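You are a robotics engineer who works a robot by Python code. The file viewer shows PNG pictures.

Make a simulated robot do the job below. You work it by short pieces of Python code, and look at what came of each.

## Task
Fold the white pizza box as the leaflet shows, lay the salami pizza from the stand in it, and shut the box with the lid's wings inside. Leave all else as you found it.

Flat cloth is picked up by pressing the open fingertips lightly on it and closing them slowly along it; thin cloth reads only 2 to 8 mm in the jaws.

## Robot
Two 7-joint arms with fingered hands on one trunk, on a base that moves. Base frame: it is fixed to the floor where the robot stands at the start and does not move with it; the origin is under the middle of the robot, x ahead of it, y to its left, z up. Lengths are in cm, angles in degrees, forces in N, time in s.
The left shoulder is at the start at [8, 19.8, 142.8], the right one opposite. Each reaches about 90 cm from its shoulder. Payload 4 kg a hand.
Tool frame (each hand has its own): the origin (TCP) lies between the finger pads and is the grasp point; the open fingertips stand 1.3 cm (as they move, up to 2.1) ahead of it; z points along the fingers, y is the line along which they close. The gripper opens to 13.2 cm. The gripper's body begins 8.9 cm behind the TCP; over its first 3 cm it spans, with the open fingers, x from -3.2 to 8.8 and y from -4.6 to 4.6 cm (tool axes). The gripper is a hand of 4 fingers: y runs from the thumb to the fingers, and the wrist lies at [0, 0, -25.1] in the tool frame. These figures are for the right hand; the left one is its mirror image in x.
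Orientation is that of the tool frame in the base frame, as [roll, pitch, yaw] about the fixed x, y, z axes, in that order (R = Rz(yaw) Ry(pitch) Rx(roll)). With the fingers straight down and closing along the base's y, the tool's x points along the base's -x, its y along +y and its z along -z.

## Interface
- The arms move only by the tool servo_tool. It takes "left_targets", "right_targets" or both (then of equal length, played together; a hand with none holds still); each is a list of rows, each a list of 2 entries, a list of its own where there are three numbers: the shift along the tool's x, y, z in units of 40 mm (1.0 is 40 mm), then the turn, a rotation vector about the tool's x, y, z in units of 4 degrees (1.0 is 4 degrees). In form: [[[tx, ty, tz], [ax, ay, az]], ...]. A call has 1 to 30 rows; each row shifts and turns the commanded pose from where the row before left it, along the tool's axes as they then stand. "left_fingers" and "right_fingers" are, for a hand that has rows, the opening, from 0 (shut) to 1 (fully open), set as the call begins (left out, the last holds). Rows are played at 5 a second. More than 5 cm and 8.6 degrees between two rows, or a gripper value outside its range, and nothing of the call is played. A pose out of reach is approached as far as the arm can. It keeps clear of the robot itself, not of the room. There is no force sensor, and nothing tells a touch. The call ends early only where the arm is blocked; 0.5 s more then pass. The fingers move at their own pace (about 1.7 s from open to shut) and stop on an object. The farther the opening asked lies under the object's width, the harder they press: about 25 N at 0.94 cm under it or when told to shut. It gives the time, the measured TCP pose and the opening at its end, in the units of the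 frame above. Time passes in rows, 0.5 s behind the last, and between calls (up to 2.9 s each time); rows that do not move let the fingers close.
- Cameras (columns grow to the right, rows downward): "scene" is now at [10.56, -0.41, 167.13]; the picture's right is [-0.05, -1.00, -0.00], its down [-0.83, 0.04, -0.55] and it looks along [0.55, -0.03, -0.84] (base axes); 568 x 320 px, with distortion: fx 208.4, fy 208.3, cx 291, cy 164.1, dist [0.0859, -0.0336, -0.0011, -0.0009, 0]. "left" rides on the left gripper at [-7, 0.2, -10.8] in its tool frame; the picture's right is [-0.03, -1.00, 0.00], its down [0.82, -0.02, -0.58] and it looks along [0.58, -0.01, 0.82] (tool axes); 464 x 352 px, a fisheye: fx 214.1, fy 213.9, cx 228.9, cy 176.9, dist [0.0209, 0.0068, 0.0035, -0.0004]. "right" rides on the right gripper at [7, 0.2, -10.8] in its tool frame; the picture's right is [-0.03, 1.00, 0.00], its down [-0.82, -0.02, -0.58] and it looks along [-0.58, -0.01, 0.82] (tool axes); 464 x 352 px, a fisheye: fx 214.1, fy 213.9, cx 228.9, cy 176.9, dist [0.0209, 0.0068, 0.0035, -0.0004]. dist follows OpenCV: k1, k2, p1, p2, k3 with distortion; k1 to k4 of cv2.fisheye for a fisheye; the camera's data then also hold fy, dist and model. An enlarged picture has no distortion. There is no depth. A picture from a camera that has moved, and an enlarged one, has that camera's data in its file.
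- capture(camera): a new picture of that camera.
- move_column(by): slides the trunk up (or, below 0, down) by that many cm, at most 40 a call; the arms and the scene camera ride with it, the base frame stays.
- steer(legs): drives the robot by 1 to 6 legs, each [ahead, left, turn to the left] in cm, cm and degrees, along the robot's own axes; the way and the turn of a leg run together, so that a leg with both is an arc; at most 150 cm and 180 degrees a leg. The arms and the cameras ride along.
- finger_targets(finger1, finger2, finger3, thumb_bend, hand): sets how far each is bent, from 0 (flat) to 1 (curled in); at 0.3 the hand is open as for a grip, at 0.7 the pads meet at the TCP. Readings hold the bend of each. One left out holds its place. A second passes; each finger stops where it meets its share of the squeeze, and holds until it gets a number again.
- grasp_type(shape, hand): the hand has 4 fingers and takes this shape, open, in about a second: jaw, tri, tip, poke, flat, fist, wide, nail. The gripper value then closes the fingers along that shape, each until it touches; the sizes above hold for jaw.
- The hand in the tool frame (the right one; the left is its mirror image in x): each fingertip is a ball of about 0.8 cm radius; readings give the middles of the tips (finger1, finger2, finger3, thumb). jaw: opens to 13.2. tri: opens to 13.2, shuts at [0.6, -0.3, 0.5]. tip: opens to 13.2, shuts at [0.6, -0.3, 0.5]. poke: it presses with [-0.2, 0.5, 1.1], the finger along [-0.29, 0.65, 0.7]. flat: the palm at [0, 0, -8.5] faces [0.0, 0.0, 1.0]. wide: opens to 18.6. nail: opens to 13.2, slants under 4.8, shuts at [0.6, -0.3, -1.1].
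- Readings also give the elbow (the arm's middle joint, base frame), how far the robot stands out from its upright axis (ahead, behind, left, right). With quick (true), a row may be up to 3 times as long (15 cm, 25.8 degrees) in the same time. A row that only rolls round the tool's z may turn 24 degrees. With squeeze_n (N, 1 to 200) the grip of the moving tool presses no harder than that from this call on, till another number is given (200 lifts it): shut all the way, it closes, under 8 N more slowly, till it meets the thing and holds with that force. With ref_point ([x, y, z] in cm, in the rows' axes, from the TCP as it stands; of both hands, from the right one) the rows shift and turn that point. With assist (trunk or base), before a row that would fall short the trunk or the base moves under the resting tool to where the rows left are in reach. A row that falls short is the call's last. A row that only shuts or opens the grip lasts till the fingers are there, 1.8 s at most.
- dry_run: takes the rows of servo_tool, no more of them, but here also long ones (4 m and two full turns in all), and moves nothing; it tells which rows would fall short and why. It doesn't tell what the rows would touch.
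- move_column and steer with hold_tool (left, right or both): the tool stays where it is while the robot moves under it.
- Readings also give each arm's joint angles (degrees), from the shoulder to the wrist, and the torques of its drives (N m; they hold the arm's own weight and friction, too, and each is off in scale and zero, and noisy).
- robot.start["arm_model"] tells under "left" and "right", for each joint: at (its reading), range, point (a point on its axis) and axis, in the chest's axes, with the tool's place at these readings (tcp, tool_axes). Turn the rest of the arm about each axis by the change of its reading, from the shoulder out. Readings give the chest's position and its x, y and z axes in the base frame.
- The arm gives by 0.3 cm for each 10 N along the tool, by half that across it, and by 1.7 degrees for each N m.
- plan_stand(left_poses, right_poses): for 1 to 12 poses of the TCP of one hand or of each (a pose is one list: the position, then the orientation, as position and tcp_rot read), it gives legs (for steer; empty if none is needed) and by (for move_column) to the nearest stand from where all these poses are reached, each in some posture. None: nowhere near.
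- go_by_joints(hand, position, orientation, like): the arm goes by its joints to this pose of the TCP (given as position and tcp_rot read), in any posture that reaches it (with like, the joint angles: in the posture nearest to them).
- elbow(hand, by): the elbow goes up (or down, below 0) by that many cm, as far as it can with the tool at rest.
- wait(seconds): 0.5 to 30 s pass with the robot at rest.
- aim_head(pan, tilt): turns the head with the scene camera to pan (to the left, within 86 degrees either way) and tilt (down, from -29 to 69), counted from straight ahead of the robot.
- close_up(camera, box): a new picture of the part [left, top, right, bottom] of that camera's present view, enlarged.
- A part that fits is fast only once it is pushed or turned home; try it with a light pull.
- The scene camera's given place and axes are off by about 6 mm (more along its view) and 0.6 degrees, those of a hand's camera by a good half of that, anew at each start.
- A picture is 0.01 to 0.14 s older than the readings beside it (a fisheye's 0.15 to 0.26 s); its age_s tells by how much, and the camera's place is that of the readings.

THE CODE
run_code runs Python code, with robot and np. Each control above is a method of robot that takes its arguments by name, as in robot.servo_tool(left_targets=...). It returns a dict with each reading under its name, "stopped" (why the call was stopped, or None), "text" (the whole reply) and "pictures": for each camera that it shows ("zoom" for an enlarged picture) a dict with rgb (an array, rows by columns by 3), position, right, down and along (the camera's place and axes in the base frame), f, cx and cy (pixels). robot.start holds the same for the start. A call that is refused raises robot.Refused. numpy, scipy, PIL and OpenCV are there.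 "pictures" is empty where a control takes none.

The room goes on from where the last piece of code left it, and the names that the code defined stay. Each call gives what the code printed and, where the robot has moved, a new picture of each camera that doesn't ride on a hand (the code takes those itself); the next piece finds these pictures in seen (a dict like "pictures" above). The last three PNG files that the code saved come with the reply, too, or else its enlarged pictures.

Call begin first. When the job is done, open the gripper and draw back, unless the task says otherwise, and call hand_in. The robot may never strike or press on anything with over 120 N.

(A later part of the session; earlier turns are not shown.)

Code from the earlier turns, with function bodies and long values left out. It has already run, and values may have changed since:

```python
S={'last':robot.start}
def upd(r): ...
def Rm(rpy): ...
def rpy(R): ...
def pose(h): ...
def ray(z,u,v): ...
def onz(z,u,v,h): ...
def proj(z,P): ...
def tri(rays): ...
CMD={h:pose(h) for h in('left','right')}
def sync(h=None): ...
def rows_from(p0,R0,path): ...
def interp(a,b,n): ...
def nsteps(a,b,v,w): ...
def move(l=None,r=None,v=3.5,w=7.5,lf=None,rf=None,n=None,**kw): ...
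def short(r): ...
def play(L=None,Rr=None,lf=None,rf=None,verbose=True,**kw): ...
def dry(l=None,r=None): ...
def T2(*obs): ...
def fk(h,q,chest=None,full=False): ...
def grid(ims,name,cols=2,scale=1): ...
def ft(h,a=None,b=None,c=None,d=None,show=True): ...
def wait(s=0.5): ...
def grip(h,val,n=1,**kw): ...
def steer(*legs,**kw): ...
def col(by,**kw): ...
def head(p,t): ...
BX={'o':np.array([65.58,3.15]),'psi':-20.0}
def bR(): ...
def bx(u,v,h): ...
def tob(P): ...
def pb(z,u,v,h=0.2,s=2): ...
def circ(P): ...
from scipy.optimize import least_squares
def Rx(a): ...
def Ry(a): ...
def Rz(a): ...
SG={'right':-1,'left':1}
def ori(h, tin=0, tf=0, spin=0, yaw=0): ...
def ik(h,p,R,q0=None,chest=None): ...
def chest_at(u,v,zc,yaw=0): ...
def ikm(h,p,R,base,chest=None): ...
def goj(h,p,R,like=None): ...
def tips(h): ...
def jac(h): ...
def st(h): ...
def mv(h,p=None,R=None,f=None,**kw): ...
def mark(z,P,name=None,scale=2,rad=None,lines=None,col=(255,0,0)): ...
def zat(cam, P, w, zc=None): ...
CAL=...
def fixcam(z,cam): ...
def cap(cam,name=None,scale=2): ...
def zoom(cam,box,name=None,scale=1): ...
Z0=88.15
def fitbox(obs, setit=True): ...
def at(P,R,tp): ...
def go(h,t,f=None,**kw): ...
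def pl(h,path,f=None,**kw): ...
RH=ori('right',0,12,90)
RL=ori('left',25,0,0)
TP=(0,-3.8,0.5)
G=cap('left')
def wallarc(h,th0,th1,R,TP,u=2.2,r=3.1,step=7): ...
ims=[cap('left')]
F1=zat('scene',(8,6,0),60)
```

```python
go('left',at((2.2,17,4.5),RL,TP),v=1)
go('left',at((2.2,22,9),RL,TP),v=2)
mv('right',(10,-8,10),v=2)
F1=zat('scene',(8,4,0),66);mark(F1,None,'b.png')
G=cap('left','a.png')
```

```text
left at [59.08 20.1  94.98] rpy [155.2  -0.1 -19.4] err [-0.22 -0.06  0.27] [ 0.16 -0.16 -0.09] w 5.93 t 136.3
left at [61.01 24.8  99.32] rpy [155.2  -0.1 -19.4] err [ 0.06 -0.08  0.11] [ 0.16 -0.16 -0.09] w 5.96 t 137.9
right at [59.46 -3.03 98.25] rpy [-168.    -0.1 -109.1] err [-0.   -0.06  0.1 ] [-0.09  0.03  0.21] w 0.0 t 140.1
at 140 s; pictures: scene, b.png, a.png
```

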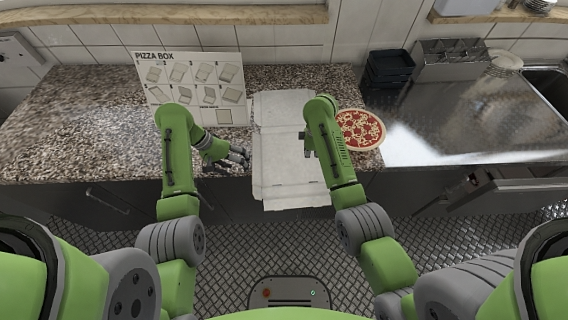

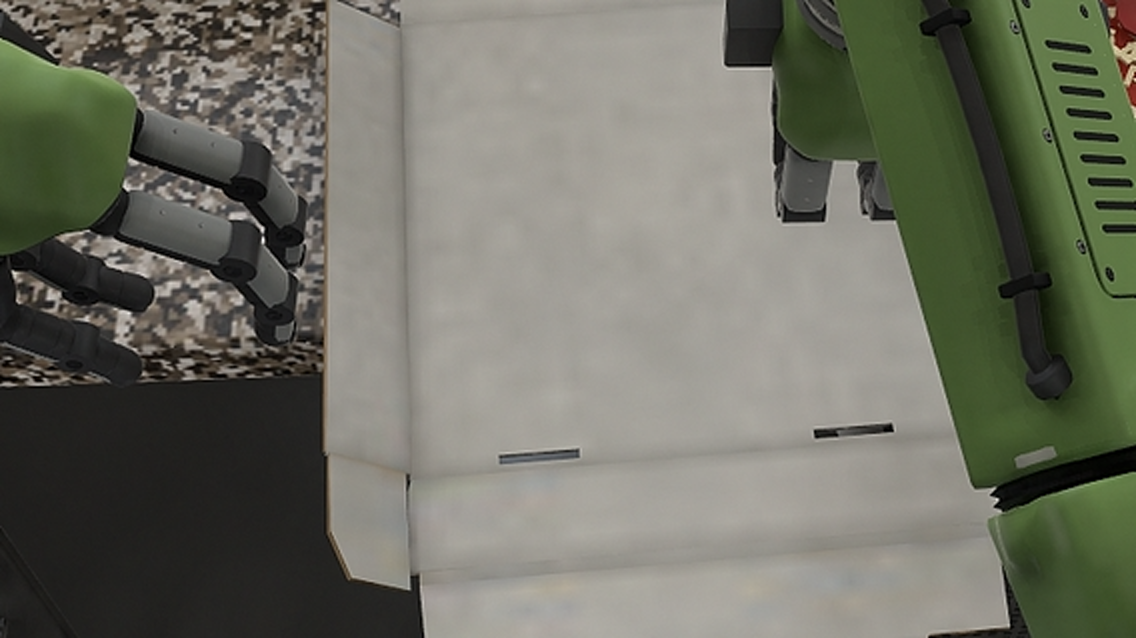

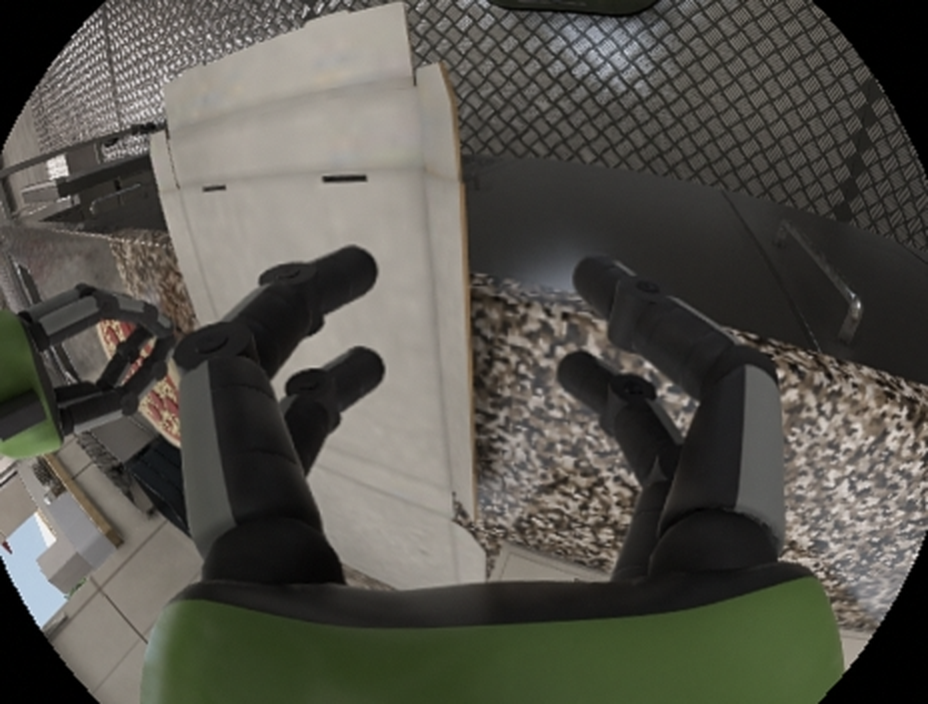

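```python
ANG=dict(wl=45,wr=0,el=0,er=0,f1=0,f2=0,f3=0,b=0,lid=0,gl=0,gr=0)
HB=13.15;LB=26.4;T=0.15
def model(A=None):
    A=dict(ANG,**(A or {}));M={}
    M['base']=[(0,HB,T),(LB,HB,T),(LB,-HB,T),(0,-HB,T),(0,HB,T)]
    for s,k in((1,'l'),(-1,'r')):
        t=np.radians(A['w'+k]);d=np.array([0,s*np.cos(t),np.sin(t)]);n=np.array([0,-s*np.sin(t),np.cos(t)]);o=np.array([0.1,s*HB,T]);U=np.array([1,0,0.])
        M['w'+k]=[o,o+4.25*d,o+4.25*d+26.3*U,o+26.3*U]
        e=np.radians(A['e'+k]);g=-U*np.cos(e)+n*np.sin(e)
        M['e'+k]=[o+0.2*d,o+0.2*d+5.65*g,o+3.1*d+5.65*g,o+4.15*d+3.8*g,o+4.15*d]
        M['s'+k]=[(0.3,s*5.4,.2),(0.72,s*5.4,.2),(0.72,s*9.05,.2),(0.3,s*9.05,.2),(0.3,s*5.4,.2)]
    V=np.array([0,1.,0]);o=np.array([0,0,T]);a=0
    for k,l,w in(('f1',4.62,13.1),('f2',0.58,12.5),('f3',4.25,12.45)):
        a+=np.radians(A[k]);d=np.array([-np.cos(a),0,np.sin(a)])
        M[k]=[o+w*V,o+w*V+l*d,o-w*V+l*d,o-w*V];o=o+l*d
    o=np.array([LB,0,T]);a=np.radians(A['b']);d=np.array([np.cos(a),0,np.sin(a)])
    M['b']=[o+12.95*V,o+12.95*V+4.8*d,o-12.95*V+4.8*d,o-12.95*V];o=o+4.8*d
    a+=np.radians(A['lid']);d=np.array([np.cos(a),0,np.sin(a)]);n=np.array([-np.sin(a),0,np.cos(a)])
    M['lid']=[o+12.62*V,o+12.62*V+25.7*d,o-12.62*V+25.7*d,o-12.62*V]
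    for s,k in((1,'gl'),(-1,'gr')):
        t=np.radians(A[k]);g=s*V*np.cos(t)+n*np.sin(t);p=o+s*12.62*V
        M[k]=[p+0.55*d,p+1.1*d+1.3*g,p+2.6*d+2.7*g,p+4.7*d+3.55*g,p+23.9*d+3.55*g,p+25*d]
    return {k:np.array(v,float) for k,v in M.items()}
def fitang(obs,keys,setit=True):
    # obs: (picture,u,v,part,index)
    def f(x):
        M=model(dict(zip(keys,x)))
        return np.concatenate([(proj(z,bx(*M[p][i]))[0]+0.5)*2-0.5-np.array([u,v]) for z,u,v,p,i in obs])
    s=least_squares(f,[ANG[k] for k in keys]);print(dict(zip(keys,s.x.round(1).tolist())),'res',s.fun.round(0))
    if setit: ANG.update(zip(keys,s.x))
def over(z,name=None,t=(),parts=None):
    M=model();P=[q for h in t for q in tips(h)]
    return mark(z,P,name,rad=0.8,lines=[v for k,v in M.items() if parts is None or k in parts])
fitbox([(F1,499,454,(0.72,9.05,.2)),(F1,892,423,(0.72,-9.05,.2)),(F1,401,27,(26.4,13.15,.2)),(F1,409,474,(0,13.15,.2))])
fitang([(F1,326,453,'wl',1),(F1,328,1,'wl',2)],['wl'])
over(F1,'a.png');over(G,'b.png',t=['left']);
```

```text
was {'o': array([52.67,  7.89]), 'psi': -19.308940935278777} now [52.78  5.75] -15.217023916726061 res [[-0.03, -0.02], [-0.02, 0.01], [0.0, 0.02], [0.04, -0.02]]
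{'wl': 36.8} res [-2.  1.  2. -1.]
at 140 s; pictures: a.png, b.png
```

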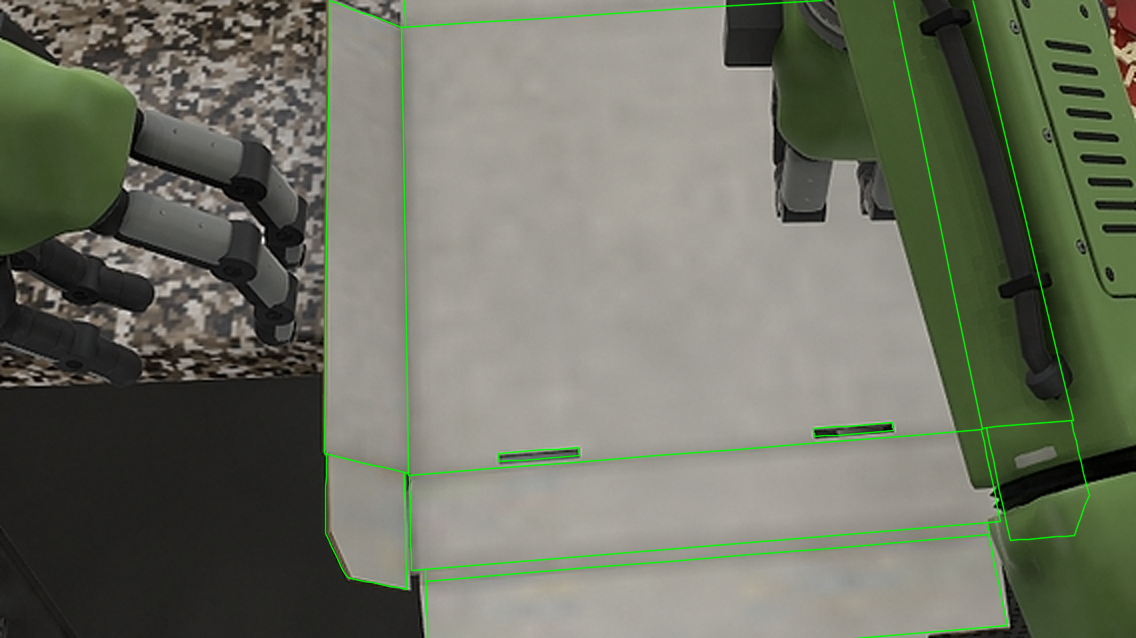

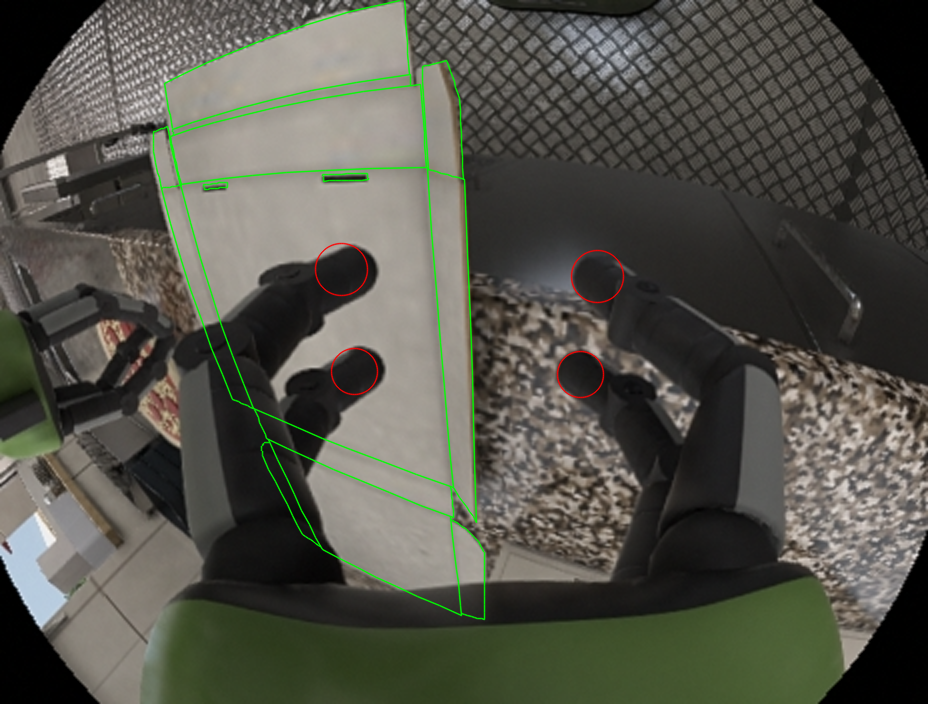

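```python
def w_from(o,psi,u,v,h=0): return np.array([o[0],o[1],Z0])+Rz(psi)@np.array([u,v,h])
EDGE=[w_from((52.67,7.89),-19.31,6.49,18.82),w_from((52.67,7.89),-19.31,7.37,-18.87)]
PZ=w_from((65.58,3.15),-20,12.33,-28.56,5); LEAF=[w_from((52.67,7.89),-19.31,31.5,18.65),w_from((65.58,3.15),-20,33.3,19.6,26.4)]
def env(): print('edge',[tob(e) for e in EDGE],'pizza',tob(PZ),'leaf',[tob(e) for e in LEAF],'chest',tob(S['last']['chest position']))
env()
RR=ori('right',25,0,0)
move(l=(bx(8,12,12),ori('left',0,0,45)),r=at((1.2,-20,9),RR,TP),lf=0.8,rf=0.45)
mv('left',(14.5,-1,5),ori('left',0,0,90))
print(S['last']['left_joint angles'])
for hh in [1.6,1.2,0.8,0.4]:
    mv('left',(14.5,-1,hh),verbose=False,v=1);st('left')
go('right',at((1.2,-20,-1.2),RR,TP),v=2)
G=cap('right');over(G,'a.png',t=['right'])
F1=zat('scene',(4,-10,0),50);over(F1,'b.png',t=['right']);
```

```text
edge [array([ 7.15, 20.35,  0.  ]), array([  5.34, -17.31,   0.  ])] pizza [ 22.94 -28.63   5.  ] leaf [array([32.09, 18.39,  0.  ]), array([47.86, 17.61, 26.4 ])] chest [-47.31   6.03  49.44]
left at [ 63.72  15.2  100.22] rpy [-179.9    0.2  -60.5] err [ 0.08 -0.03  0.07] [ 0.22  0.01 -0.28] w 10.05 t 143.8
right at [ 49.68 -10.68  99.25] rpy [154.9  -0.2 164.9] err [0.15 0.07 0.04] [0.15 0.17 0.12] w 5.96 t 143.8
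left at [66.62  1.08 93.11] rpy [-180.     0.4 -105.4] err [ 0.12  0.1  -0.04] [ 0.39 -0.11 -0.18] w 10.05 t 145.6
[-21.4, 40.4, 24.8, 26.6, 36.2, -112.0, -117.2]
left cmd [14.5 -1.   1.6] err [ 0.13 -0.06 -0.08] rot [ 0.2  -0.1  -0.18] tq [-0.4, 18.74, 13.46, 7.07] tips_t [ 5.99  0.5   6.02  0.51 -5.97  0.47 -6.01  0.46]
left cmd [14.5 -1.   1.2] err [ 0.06 -0.01  0.28] rot [ 0.1  -0.1  -0.18] tq [-0.28, 15.71, 11.35, 5.49] tips_t [ 6.15  0.48  6.09  0.58 -5.97  0.47 -6.01  0.46]
left cmd [14.5 -1.   0.8] err [0.21 0.04 0.76] rot [-0.1  -0.1  -0.18] tq [0.25, 13.29, 9.21, 4.03] tips_t [ 6.15  0.48  6.2   0.54 -5.97  0.47 -6.01  0.46]
left cmd [14.5 -1.   0.4] err [0.21 0.04 1.16] rot [-0.3   0.   -0.18] tq [-0.08, 10.28, 5.42, 1.64] tips_t [ 6.15  0.48  6.2   0.54 -5.97  0.47 -6.11  0.48]
right at [ 49.35 -10.86  89.02] rpy [154.9  -0.1 164.9] err [-0.18 -0.11  0.01] [0.12 0.07 0.12] w 5.96 t 151.7
at 152 s; pictures: scene, a.png, b.png
```

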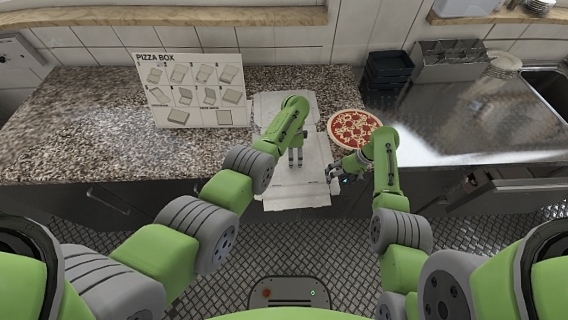

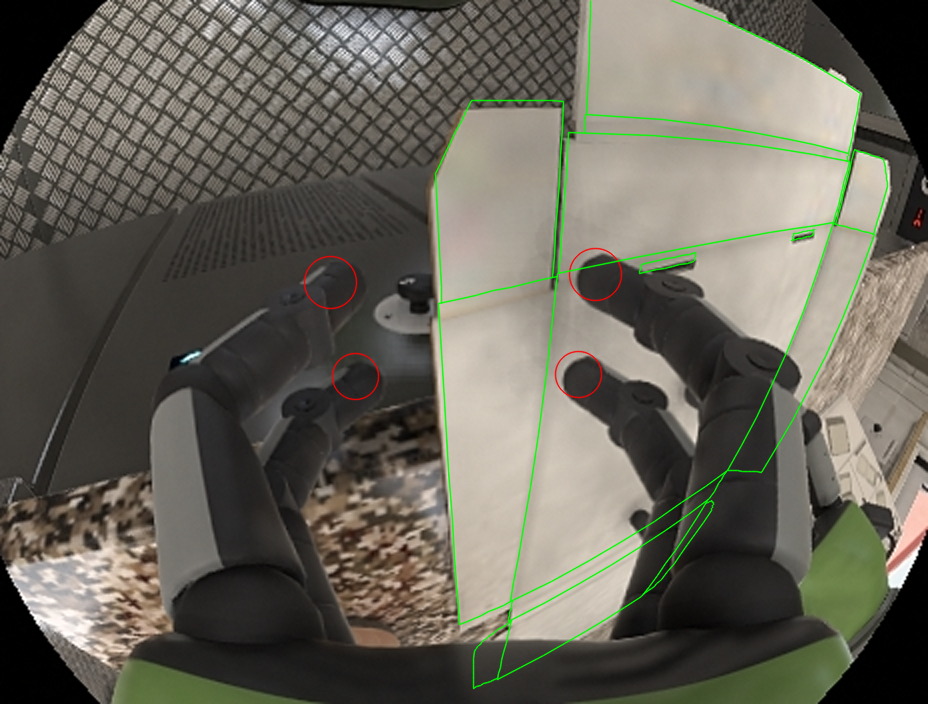

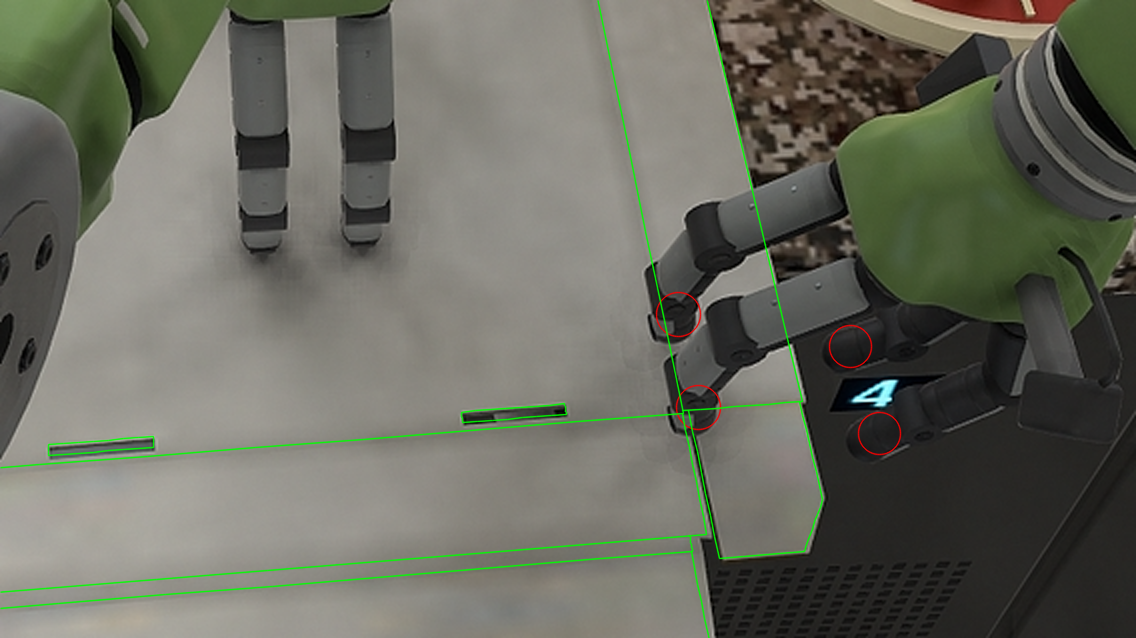

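```python
mv('left',(14.5,-1,-0.1),verbose=False,v=1);st('left')
go('right',at((1.4,-16.0,-1.2),RR,TP),v=1)
pl('right',wallarc('right',-10,45,RR,TP,u=1.6,r=3.0));st('left')
pl('right',wallarc('right',45,80,RR,TP,u=2,r=3.0));st('left')
G=cap('right');ANG['wr']=70;over(G,'a.png',t=['right'])
F1=zat('scene',(4,-6,0),50);over(F1,'b.png',t=['right']);
```

```text
left cmd [14.5 -1.  -0.1] err [ 0.27 -0.06  1.55] rot [-0.2   0.   -0.28] tq [-0.63, 5.05, 1.59, -0.7] tips_t [ 6.21  0.52  6.23  0.54 -6.06  0.52 -6.11  0.48]
right at [50.4  -7.53 89.  ] rpy [155.2  -0.1 164.9] err [-0.38 -0.59 -0.01] [-0.17  0.15  0.12] w 4.68 t 154.0
right at [50.79 -6.84 91.89] rpy [154.4  -0.3 164.7] err [-0.22 -0.   -0.02] [ 0.66  0.13 -0.08] w 5.34 t 156.4
left cmd [14.5 -1.  -0.1] err [0.55 0.03 1.74] rot [-0.3   0.2  -0.28] tq [-3.65, 4.4, 1.83, -0.54] tips_t [ 6.11  0.5   5.94  0.54 -6.29  0.51 -6.11  0.48]
right at [51.55 -5.68 93.36] rpy [154.9   0.  164.7] err [-0.21 -0.07  0.19] [ 0.1  -0.03 -0.08] w 6.33 t 158.2
left cmd [14.5 -1.  -0.1] err [0.56 0.02 1.72] rot [-0.3   0.2  -0.38] tq [-4.06, 4.18, 1.36, -0.97] tips_t [ 6.11  0.5   5.94  0.54 -6.07  0.49 -6.11  0.48]
at 158 s; pictures: scene, a.png, b.png
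```

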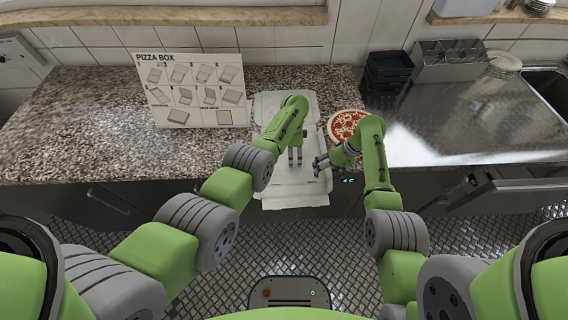

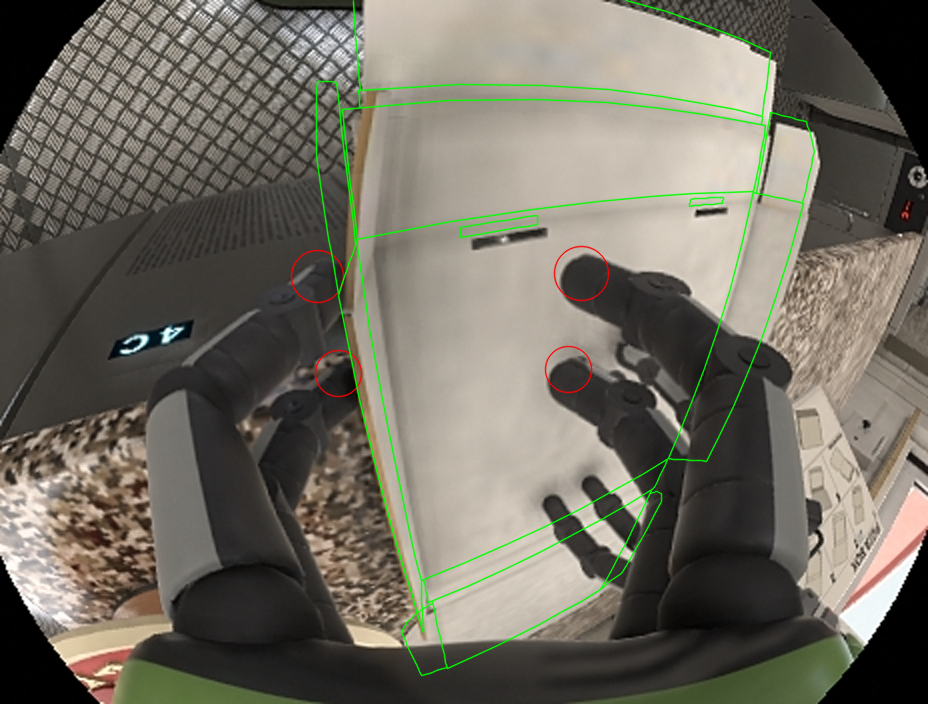

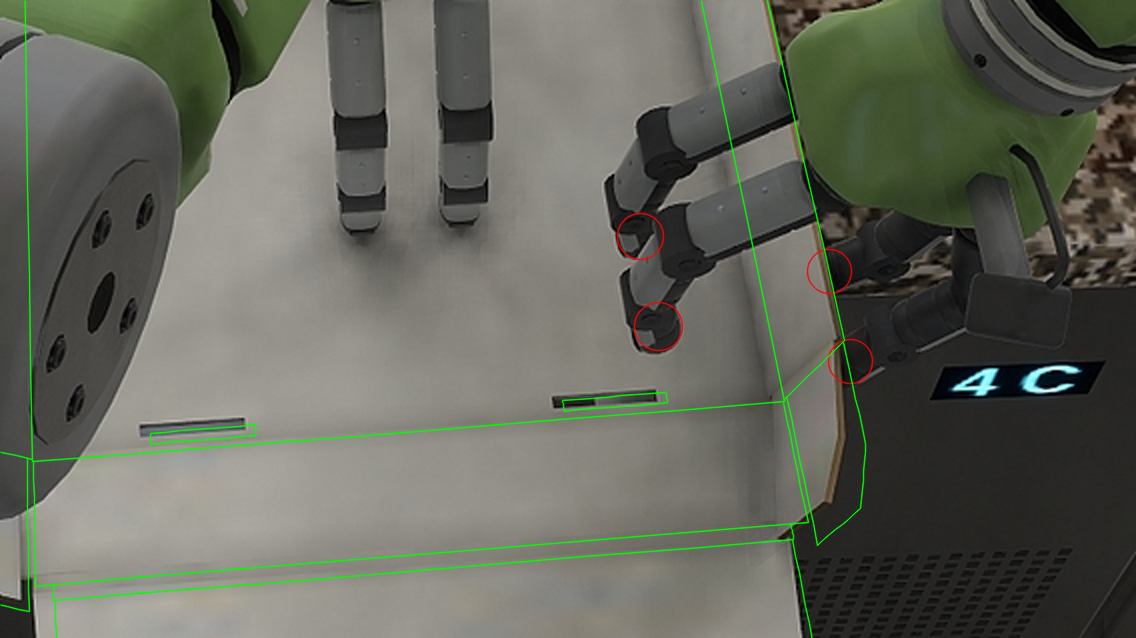

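```python
pl('right',wallarc('right',80,135,RR,TP,u=2.8,r=3.3));st('left')
G=cap('right');ANG['wr']=120
F1=zat('scene',(4,-6,0),50);a=over(F1,'a.png',t=['right']);
pl('right',wallarc('right',135,70,RR,TP,u=2.8,r=3.4,step=12))
go('right',at((2.8,-19,7),RR,TP),v=2)
G2=cap('right');grid([G,G2],'c.png',2,1.5)
F2=zat('scene',(4,-6,0),50);ANG['wr']=90;over(F2,'b.png');
```

```text
right at [53.29 -3.22 94.07] rpy [155.5   0.3 164.7] err [-0.05 -0.37  0.81] [-0.56 -0.16 -0.08] w 5.8 t 160.4
left cmd [14.5 -1.  -0.1] err [0.55 0.02 1.78] rot [-0.4   0.1  -0.28] tq [-4.11, 4.19, 0.38, -2.05] tips_t [ 6.06  0.65  6.    0.66 -6.07  0.57 -5.97  0.46]
right at [52.25 -6.31 93.32] rpy [154.9   0.  164.8] err [-0.12  0.1   0.04] [ 0.1  -0.03  0.02] w 5.88 t 162.8
right at [ 51.25 -10.19  97.38] rpy [154.9   0.1 164.8] err [-0.09  0.01  0.17] [ 0.07 -0.12  0.02] w 5.88 t 163.9
at 164 s; pictures: scene, a.png, c.png, b.png
```

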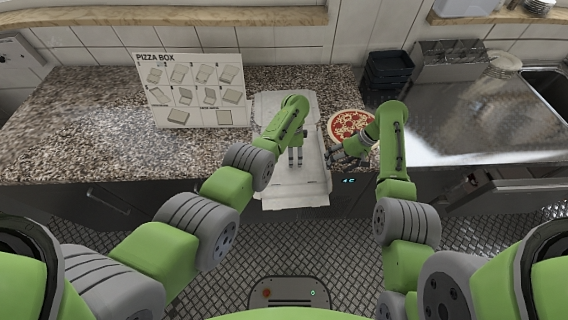

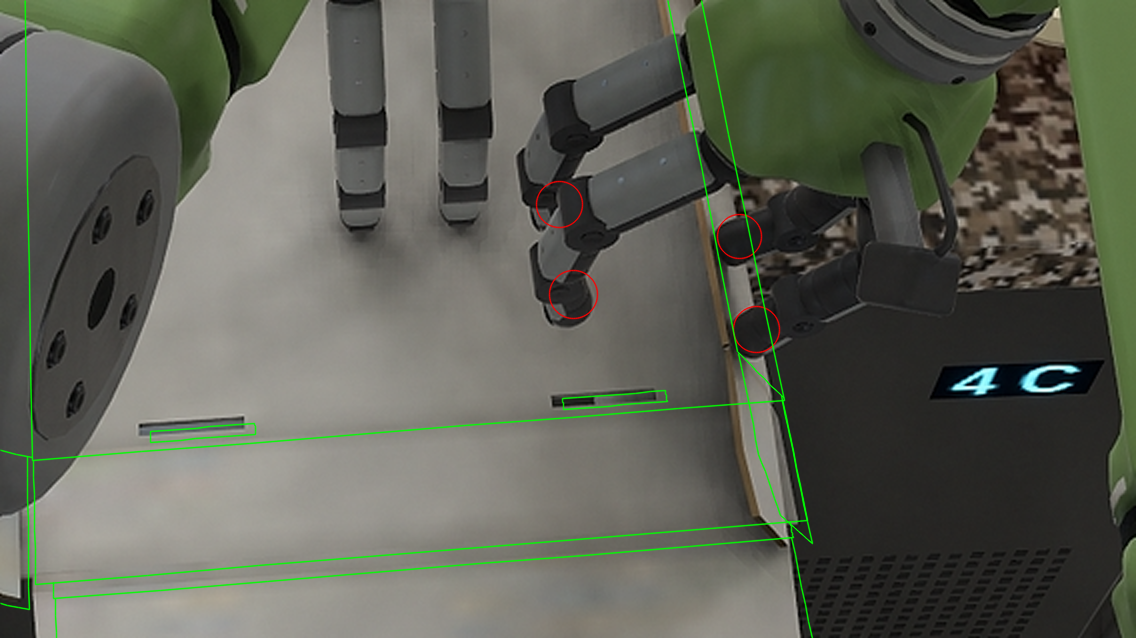

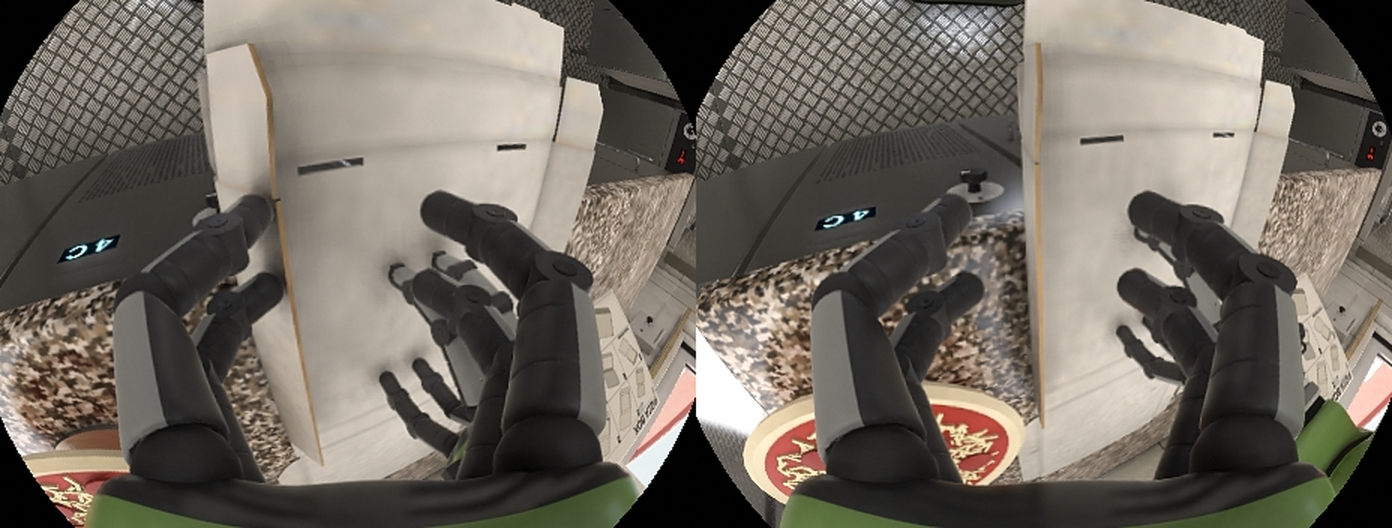

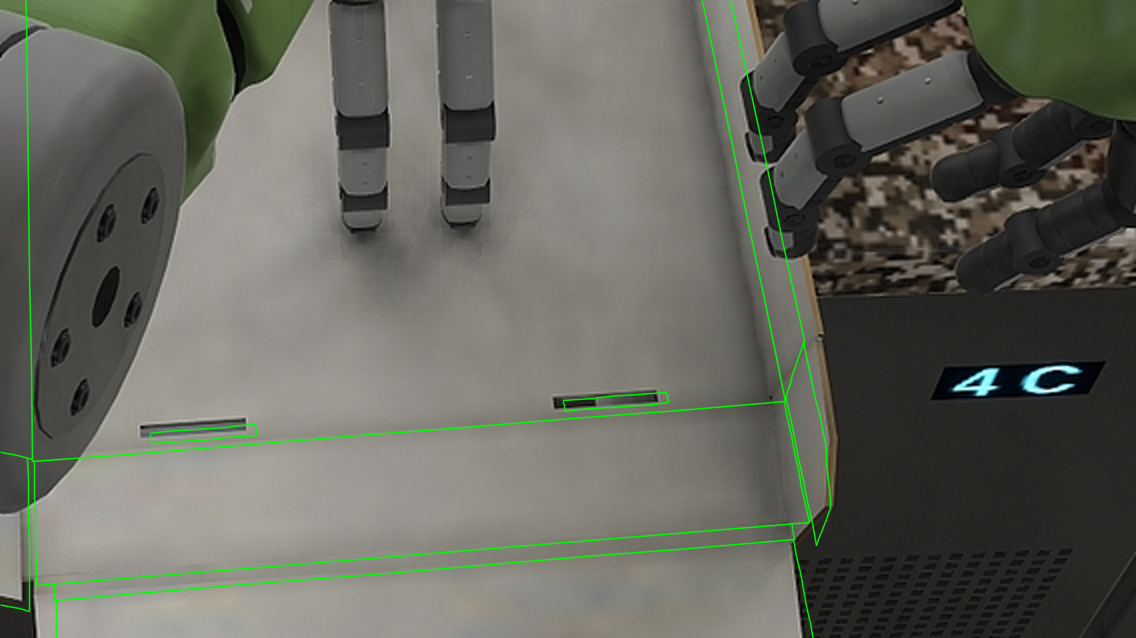

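```python
fitbox([(F2,141,426,(0.72,9.05,.2)),(F2,656,390,(0.72,-9.05,.2)),(F2,246,429,(0.3,5.4,.2)),(F2,555,408,(0.3,-5.4,.2))])
fitang([(F1,726,346,'wr',1)],['wr'])
fitang([(F2,821,336,'wr',1),(F2,830,505,'er',2),(F2,835,440,'er',3)],['wr','er'])
over(F2,'b.png');over(G2,'a.png');
```

```text
was {'o': array([52.78,  5.75]), 'psi': -15.217023916726061} now [53.08  6.03] -15.837015533202297 res [[-0.01, -0.01], [0.0, 0.02], [0.01, 0.0], [-0.01, -0.01]]
{'wr': 119.7} res [1. 4.]
{'wr': 76.9, 'er': 3.2} res [ 0.  3. -0.  1. -0.  1.]
at 164 s; pictures: b.png, a.png
```

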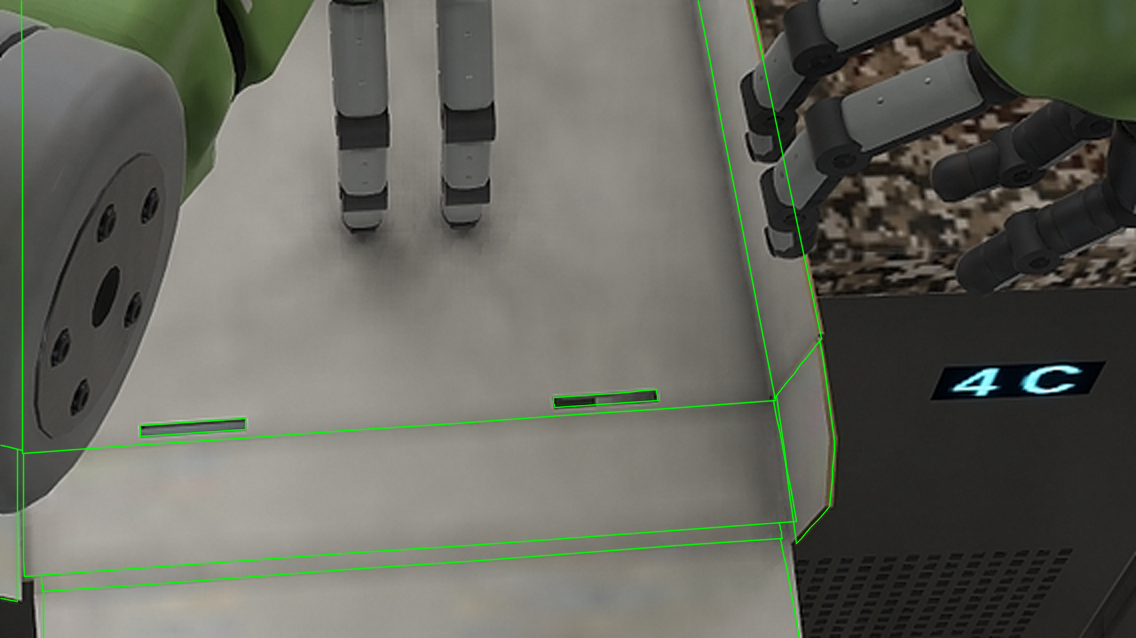

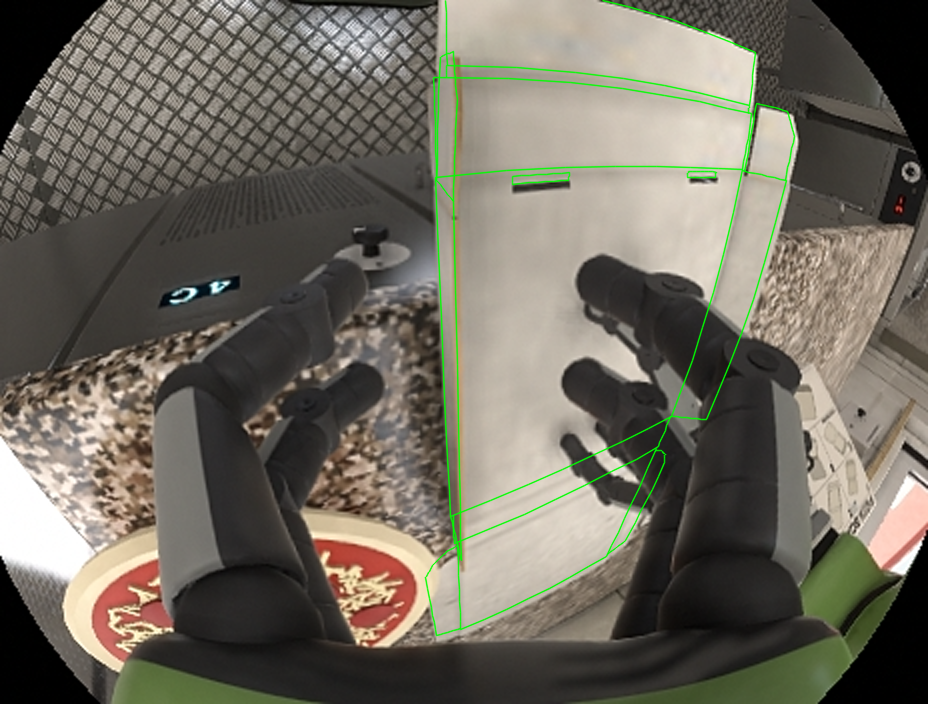

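```python
go('right',at((2.8,-15.6,3.4),RR,TP),v=2)
pl('right',wallarc('right',70,147,RR,TP,u=3.0,r=3.25));st('left')
F1=zat('scene',(4,-6,0),50)
pl('right',wallarc('right',147,80,RR,TP,u=3.0,r=3.4,step=12))
go('right',at((2.8,-21,8),RR,TP),v=2)
F2=zat('scene',(4,-6,0),50);ANG['wr']=134;over(F1,'a.png',parts=['wr','sr']);ANG['wr']=88;over(F2,'b.png',parts=['wr','sr']);
```

```text
right at [52.14 -6.62 93.72] rpy [155.1  -0.1 164.9] err [-0.23 -0.    0.11] [-0.07  0.12  0.12] w 5.88 t 165.0
right at [53.6  -2.69 93.19] rpy [156.    0.  164.6] err [-0.25 -0.58  0.39] [-0.96  0.26 -0.18] w 6.0 t 167.9
left cmd [14.3 -1.2 -0.1] err [ 0.27 -0.08  1.6 ] rot [-0.5  -0.   -0.28] tq [-4.31, 6.18, 2.58, -0.13] tips_t [ 6.51  0.54  6.09  0.47 -6.04  0.48 -5.97  0.46]
right at [52.67 -5.69 93.63] rpy [154.9  -0.1 164.9] err [-0.18 -0.05  0.06] [0.12 0.07 0.12] w 5.78 t 169.6
right at [ 50.75 -11.95  98.24] rpy [154.9   0.  164.9] err [-0.14 -0.14  0.03] [ 0.1  -0.03  0.12] w 5.95 t 171.2
at 171 s; pictures: scene, a.png, b.png
```

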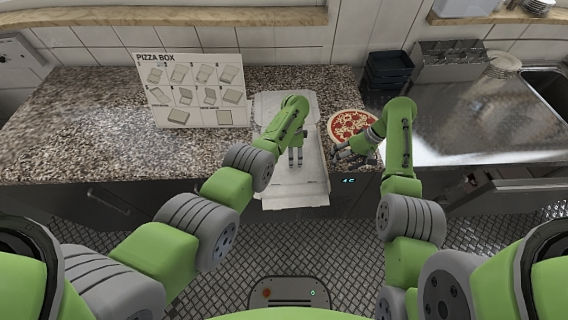

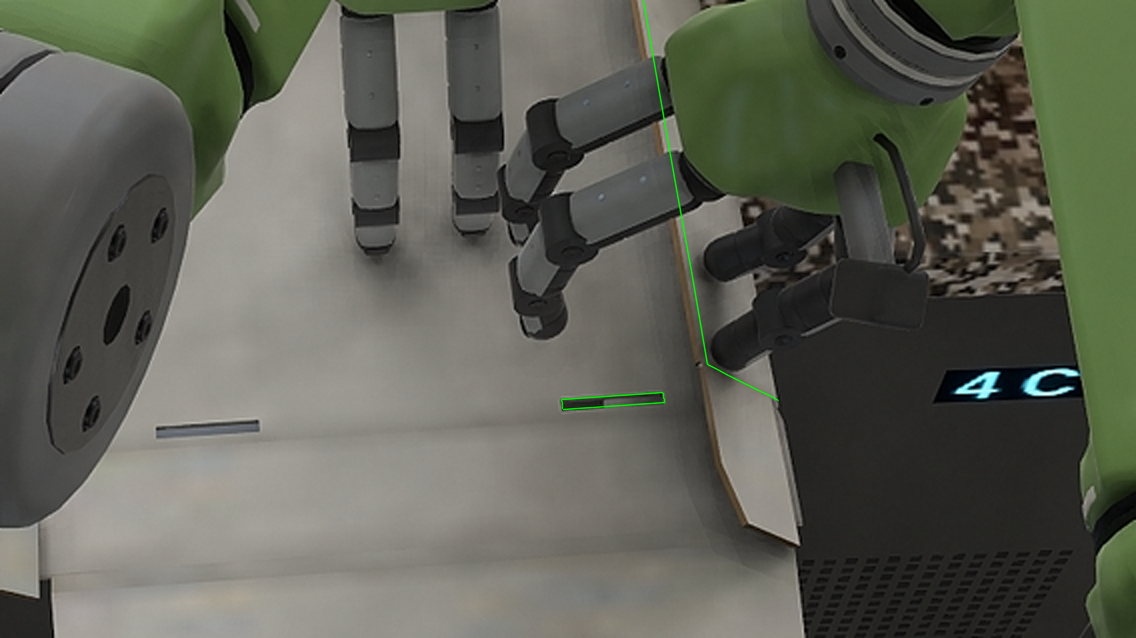

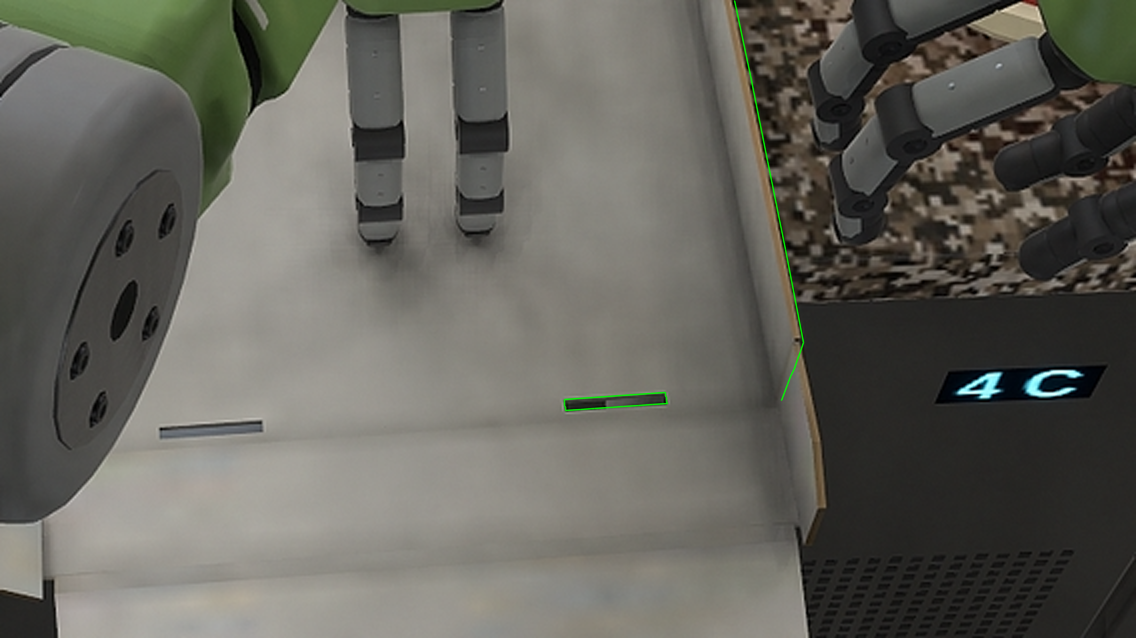

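```python
ANG['wr']=90
mv('left',(13,0,11),v=2,verbose=False)
RL=ori('left',25,0,0)
go('left',at((3,21,9),RL,TP),f=0.45)
mv('right',(8,-10,12),ori('right',0,0,45),f=0.8)
mv('right',(14.5,1,6),ori('right',0,0,90))
print(S['last']['right_joint angles'])
for hh in [1.6,0.8,0.0]:
    mv('right',(14.5,1,hh),verbose=False,v=1);st('right')
go('left',at((3,20,0.7),RL,TP),v=2)
go('left',at((3,16.4,0.7),RL,TP),v=1)
pl('left',wallarc('left',25,90,RL,TP,u=3.0,r=3.1));st('right')
F1=zat('scene',(4,6,0),50);ANG['wl']=85;over(F1,'a.png',parts=['wl','sl','sr']);
```

```text
left at [60.58 22.44 99.25] rpy [155.1   0.1 -16. ] err [-0.24  0.13  0.04] [ 0.12  0.07 -0.16] w 5.91 t 176.8
right at [ 58.    -5.58 100.26] rpy [-179.8   -0.2 -151. ] err [-0.05  0.19  0.11] [-0.27  0.08 -0.16] w 10.35 t 179.3
right at [67.2   2.98 94.24] rpy [ 180.     0.1 -106. ] err [-0.1  -0.06  0.09] [ 0.1  -0.03 -0.16] w 10.35 t 181.6
[-20.5, 36.6, 33.5, 23.1, 37.5, -113.9, -126.2]
right cmd [14.5  1.   1.6] err [-0.08 -0.16  0.09] rot [ 0.1  -0.   -0.16] tq [0.91, 20.84, 15.82, 8.49] tips_t [ 6.13  0.49  6.02  0.49 -6.04  0.62 -6.09  0.52]
right cmd [14.5  1.   0.8] err [-0.03 -0.14  0.66] rot [ 0.3  -0.2  -0.16] tq [0.6, 15.14, 10.66, 4.63] tips_t [ 6.13  0.49  6.12  0.51 -6.04  0.62 -6.09  0.52]
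right cmd [14.5  1.   0. ] err [ 0.18 -0.06  1.42] rot [ 0.2  -0.1  -0.06] tq [-0.32, 9.43, 4.27, 0.79] tips_t [ 6.28  0.55  6.2   0.5  -6.02  0.53 -6.09  0.52]
left at [60.5  21.51 90.93] rpy [154.9   0.1 -16. ] err [-0.04  0.16  0.02] [-0.07  0.12 -0.16] w 5.91 t 186.6
left at [59.49 17.9  91.12] rpy [155.    0.1 -16. ] err [-0.07  0.02  0.21] [ 0.03  0.1  -0.16] w 5.91 t 187.8
left at [58.98 15.77 93.3 ] rpy [155.    0.2 -16. ] err [ 0.09  0.24 -0.16] [ 0.05  0.19 -0.16] w 6.35 t 190.3
right cmd [14.5  1.   0. ] err [0.03 0.01 1.48] rot [0.2  0.2  0.04] tq [-0.91, 8.03, 4.67, 1.22] tips_t [ 6.05  0.49  6.11  0.63 -6.03  0.48 -6.09  0.52]
at 190 s; pictures: scene, a.png
```

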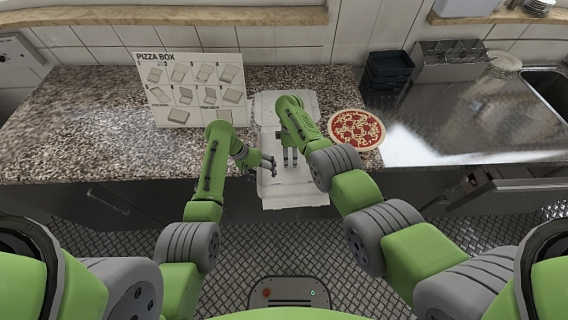

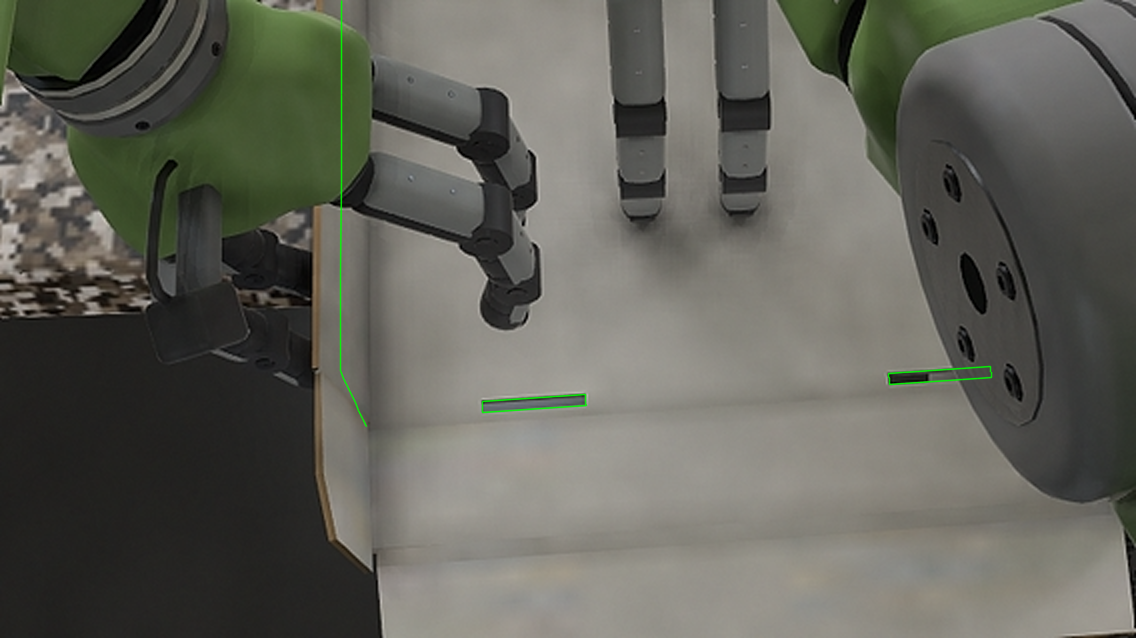

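```python
pl('left',wallarc('left',90,146,RL,TP,u=3.0,r=3.25));st('right')
F1=zat('scene',(4,6,0),50)
pl('left',wallarc('left',146,80,RL,TP,u=3.0,r=3.4,step=12))
go('left',at((2.8,21,8),RL,TP),v=2)
F2=zat('scene',(4,6,0),50);ANG['wl']=134;over(F1,'a.png',parts=['wl','sl']);ANG['wl']=88;over(F2,'b.png',parts=['wl','sl','sr']);
```

```text
left at [58.3  12.83 93.43] rpy [155.8  -0.4 -15.7] err [0.24 0.24 0.59] [ 0.66 -0.6   0.14] w 6.01 t 192.6
right cmd [14.5  1.   0. ] err [-0.03 -0.01  1.46] rot [ 0.1  -0.   -0.06] tq [-0.92, 9.6, 4.25, 0.9] tips_t [ 6.05  0.49  5.97  0.54 -6.25  0.53 -6.09  0.52]
left at [59.22 16.06 93.68] rpy [155.   -0.1 -15.9] err [ 0.17 -0.02  0.11] [-0.03 -0.1  -0.06] w 5.47 t 194.3
left at [60.66 22.33 98.35] rpy [155.   -0.1 -15.9] err [ 0.04 -0.03  0.14] [-0.03 -0.1  -0.06] w 5.88 t 195.6
at 196 s; pictures: scene, a.png, b.png
```

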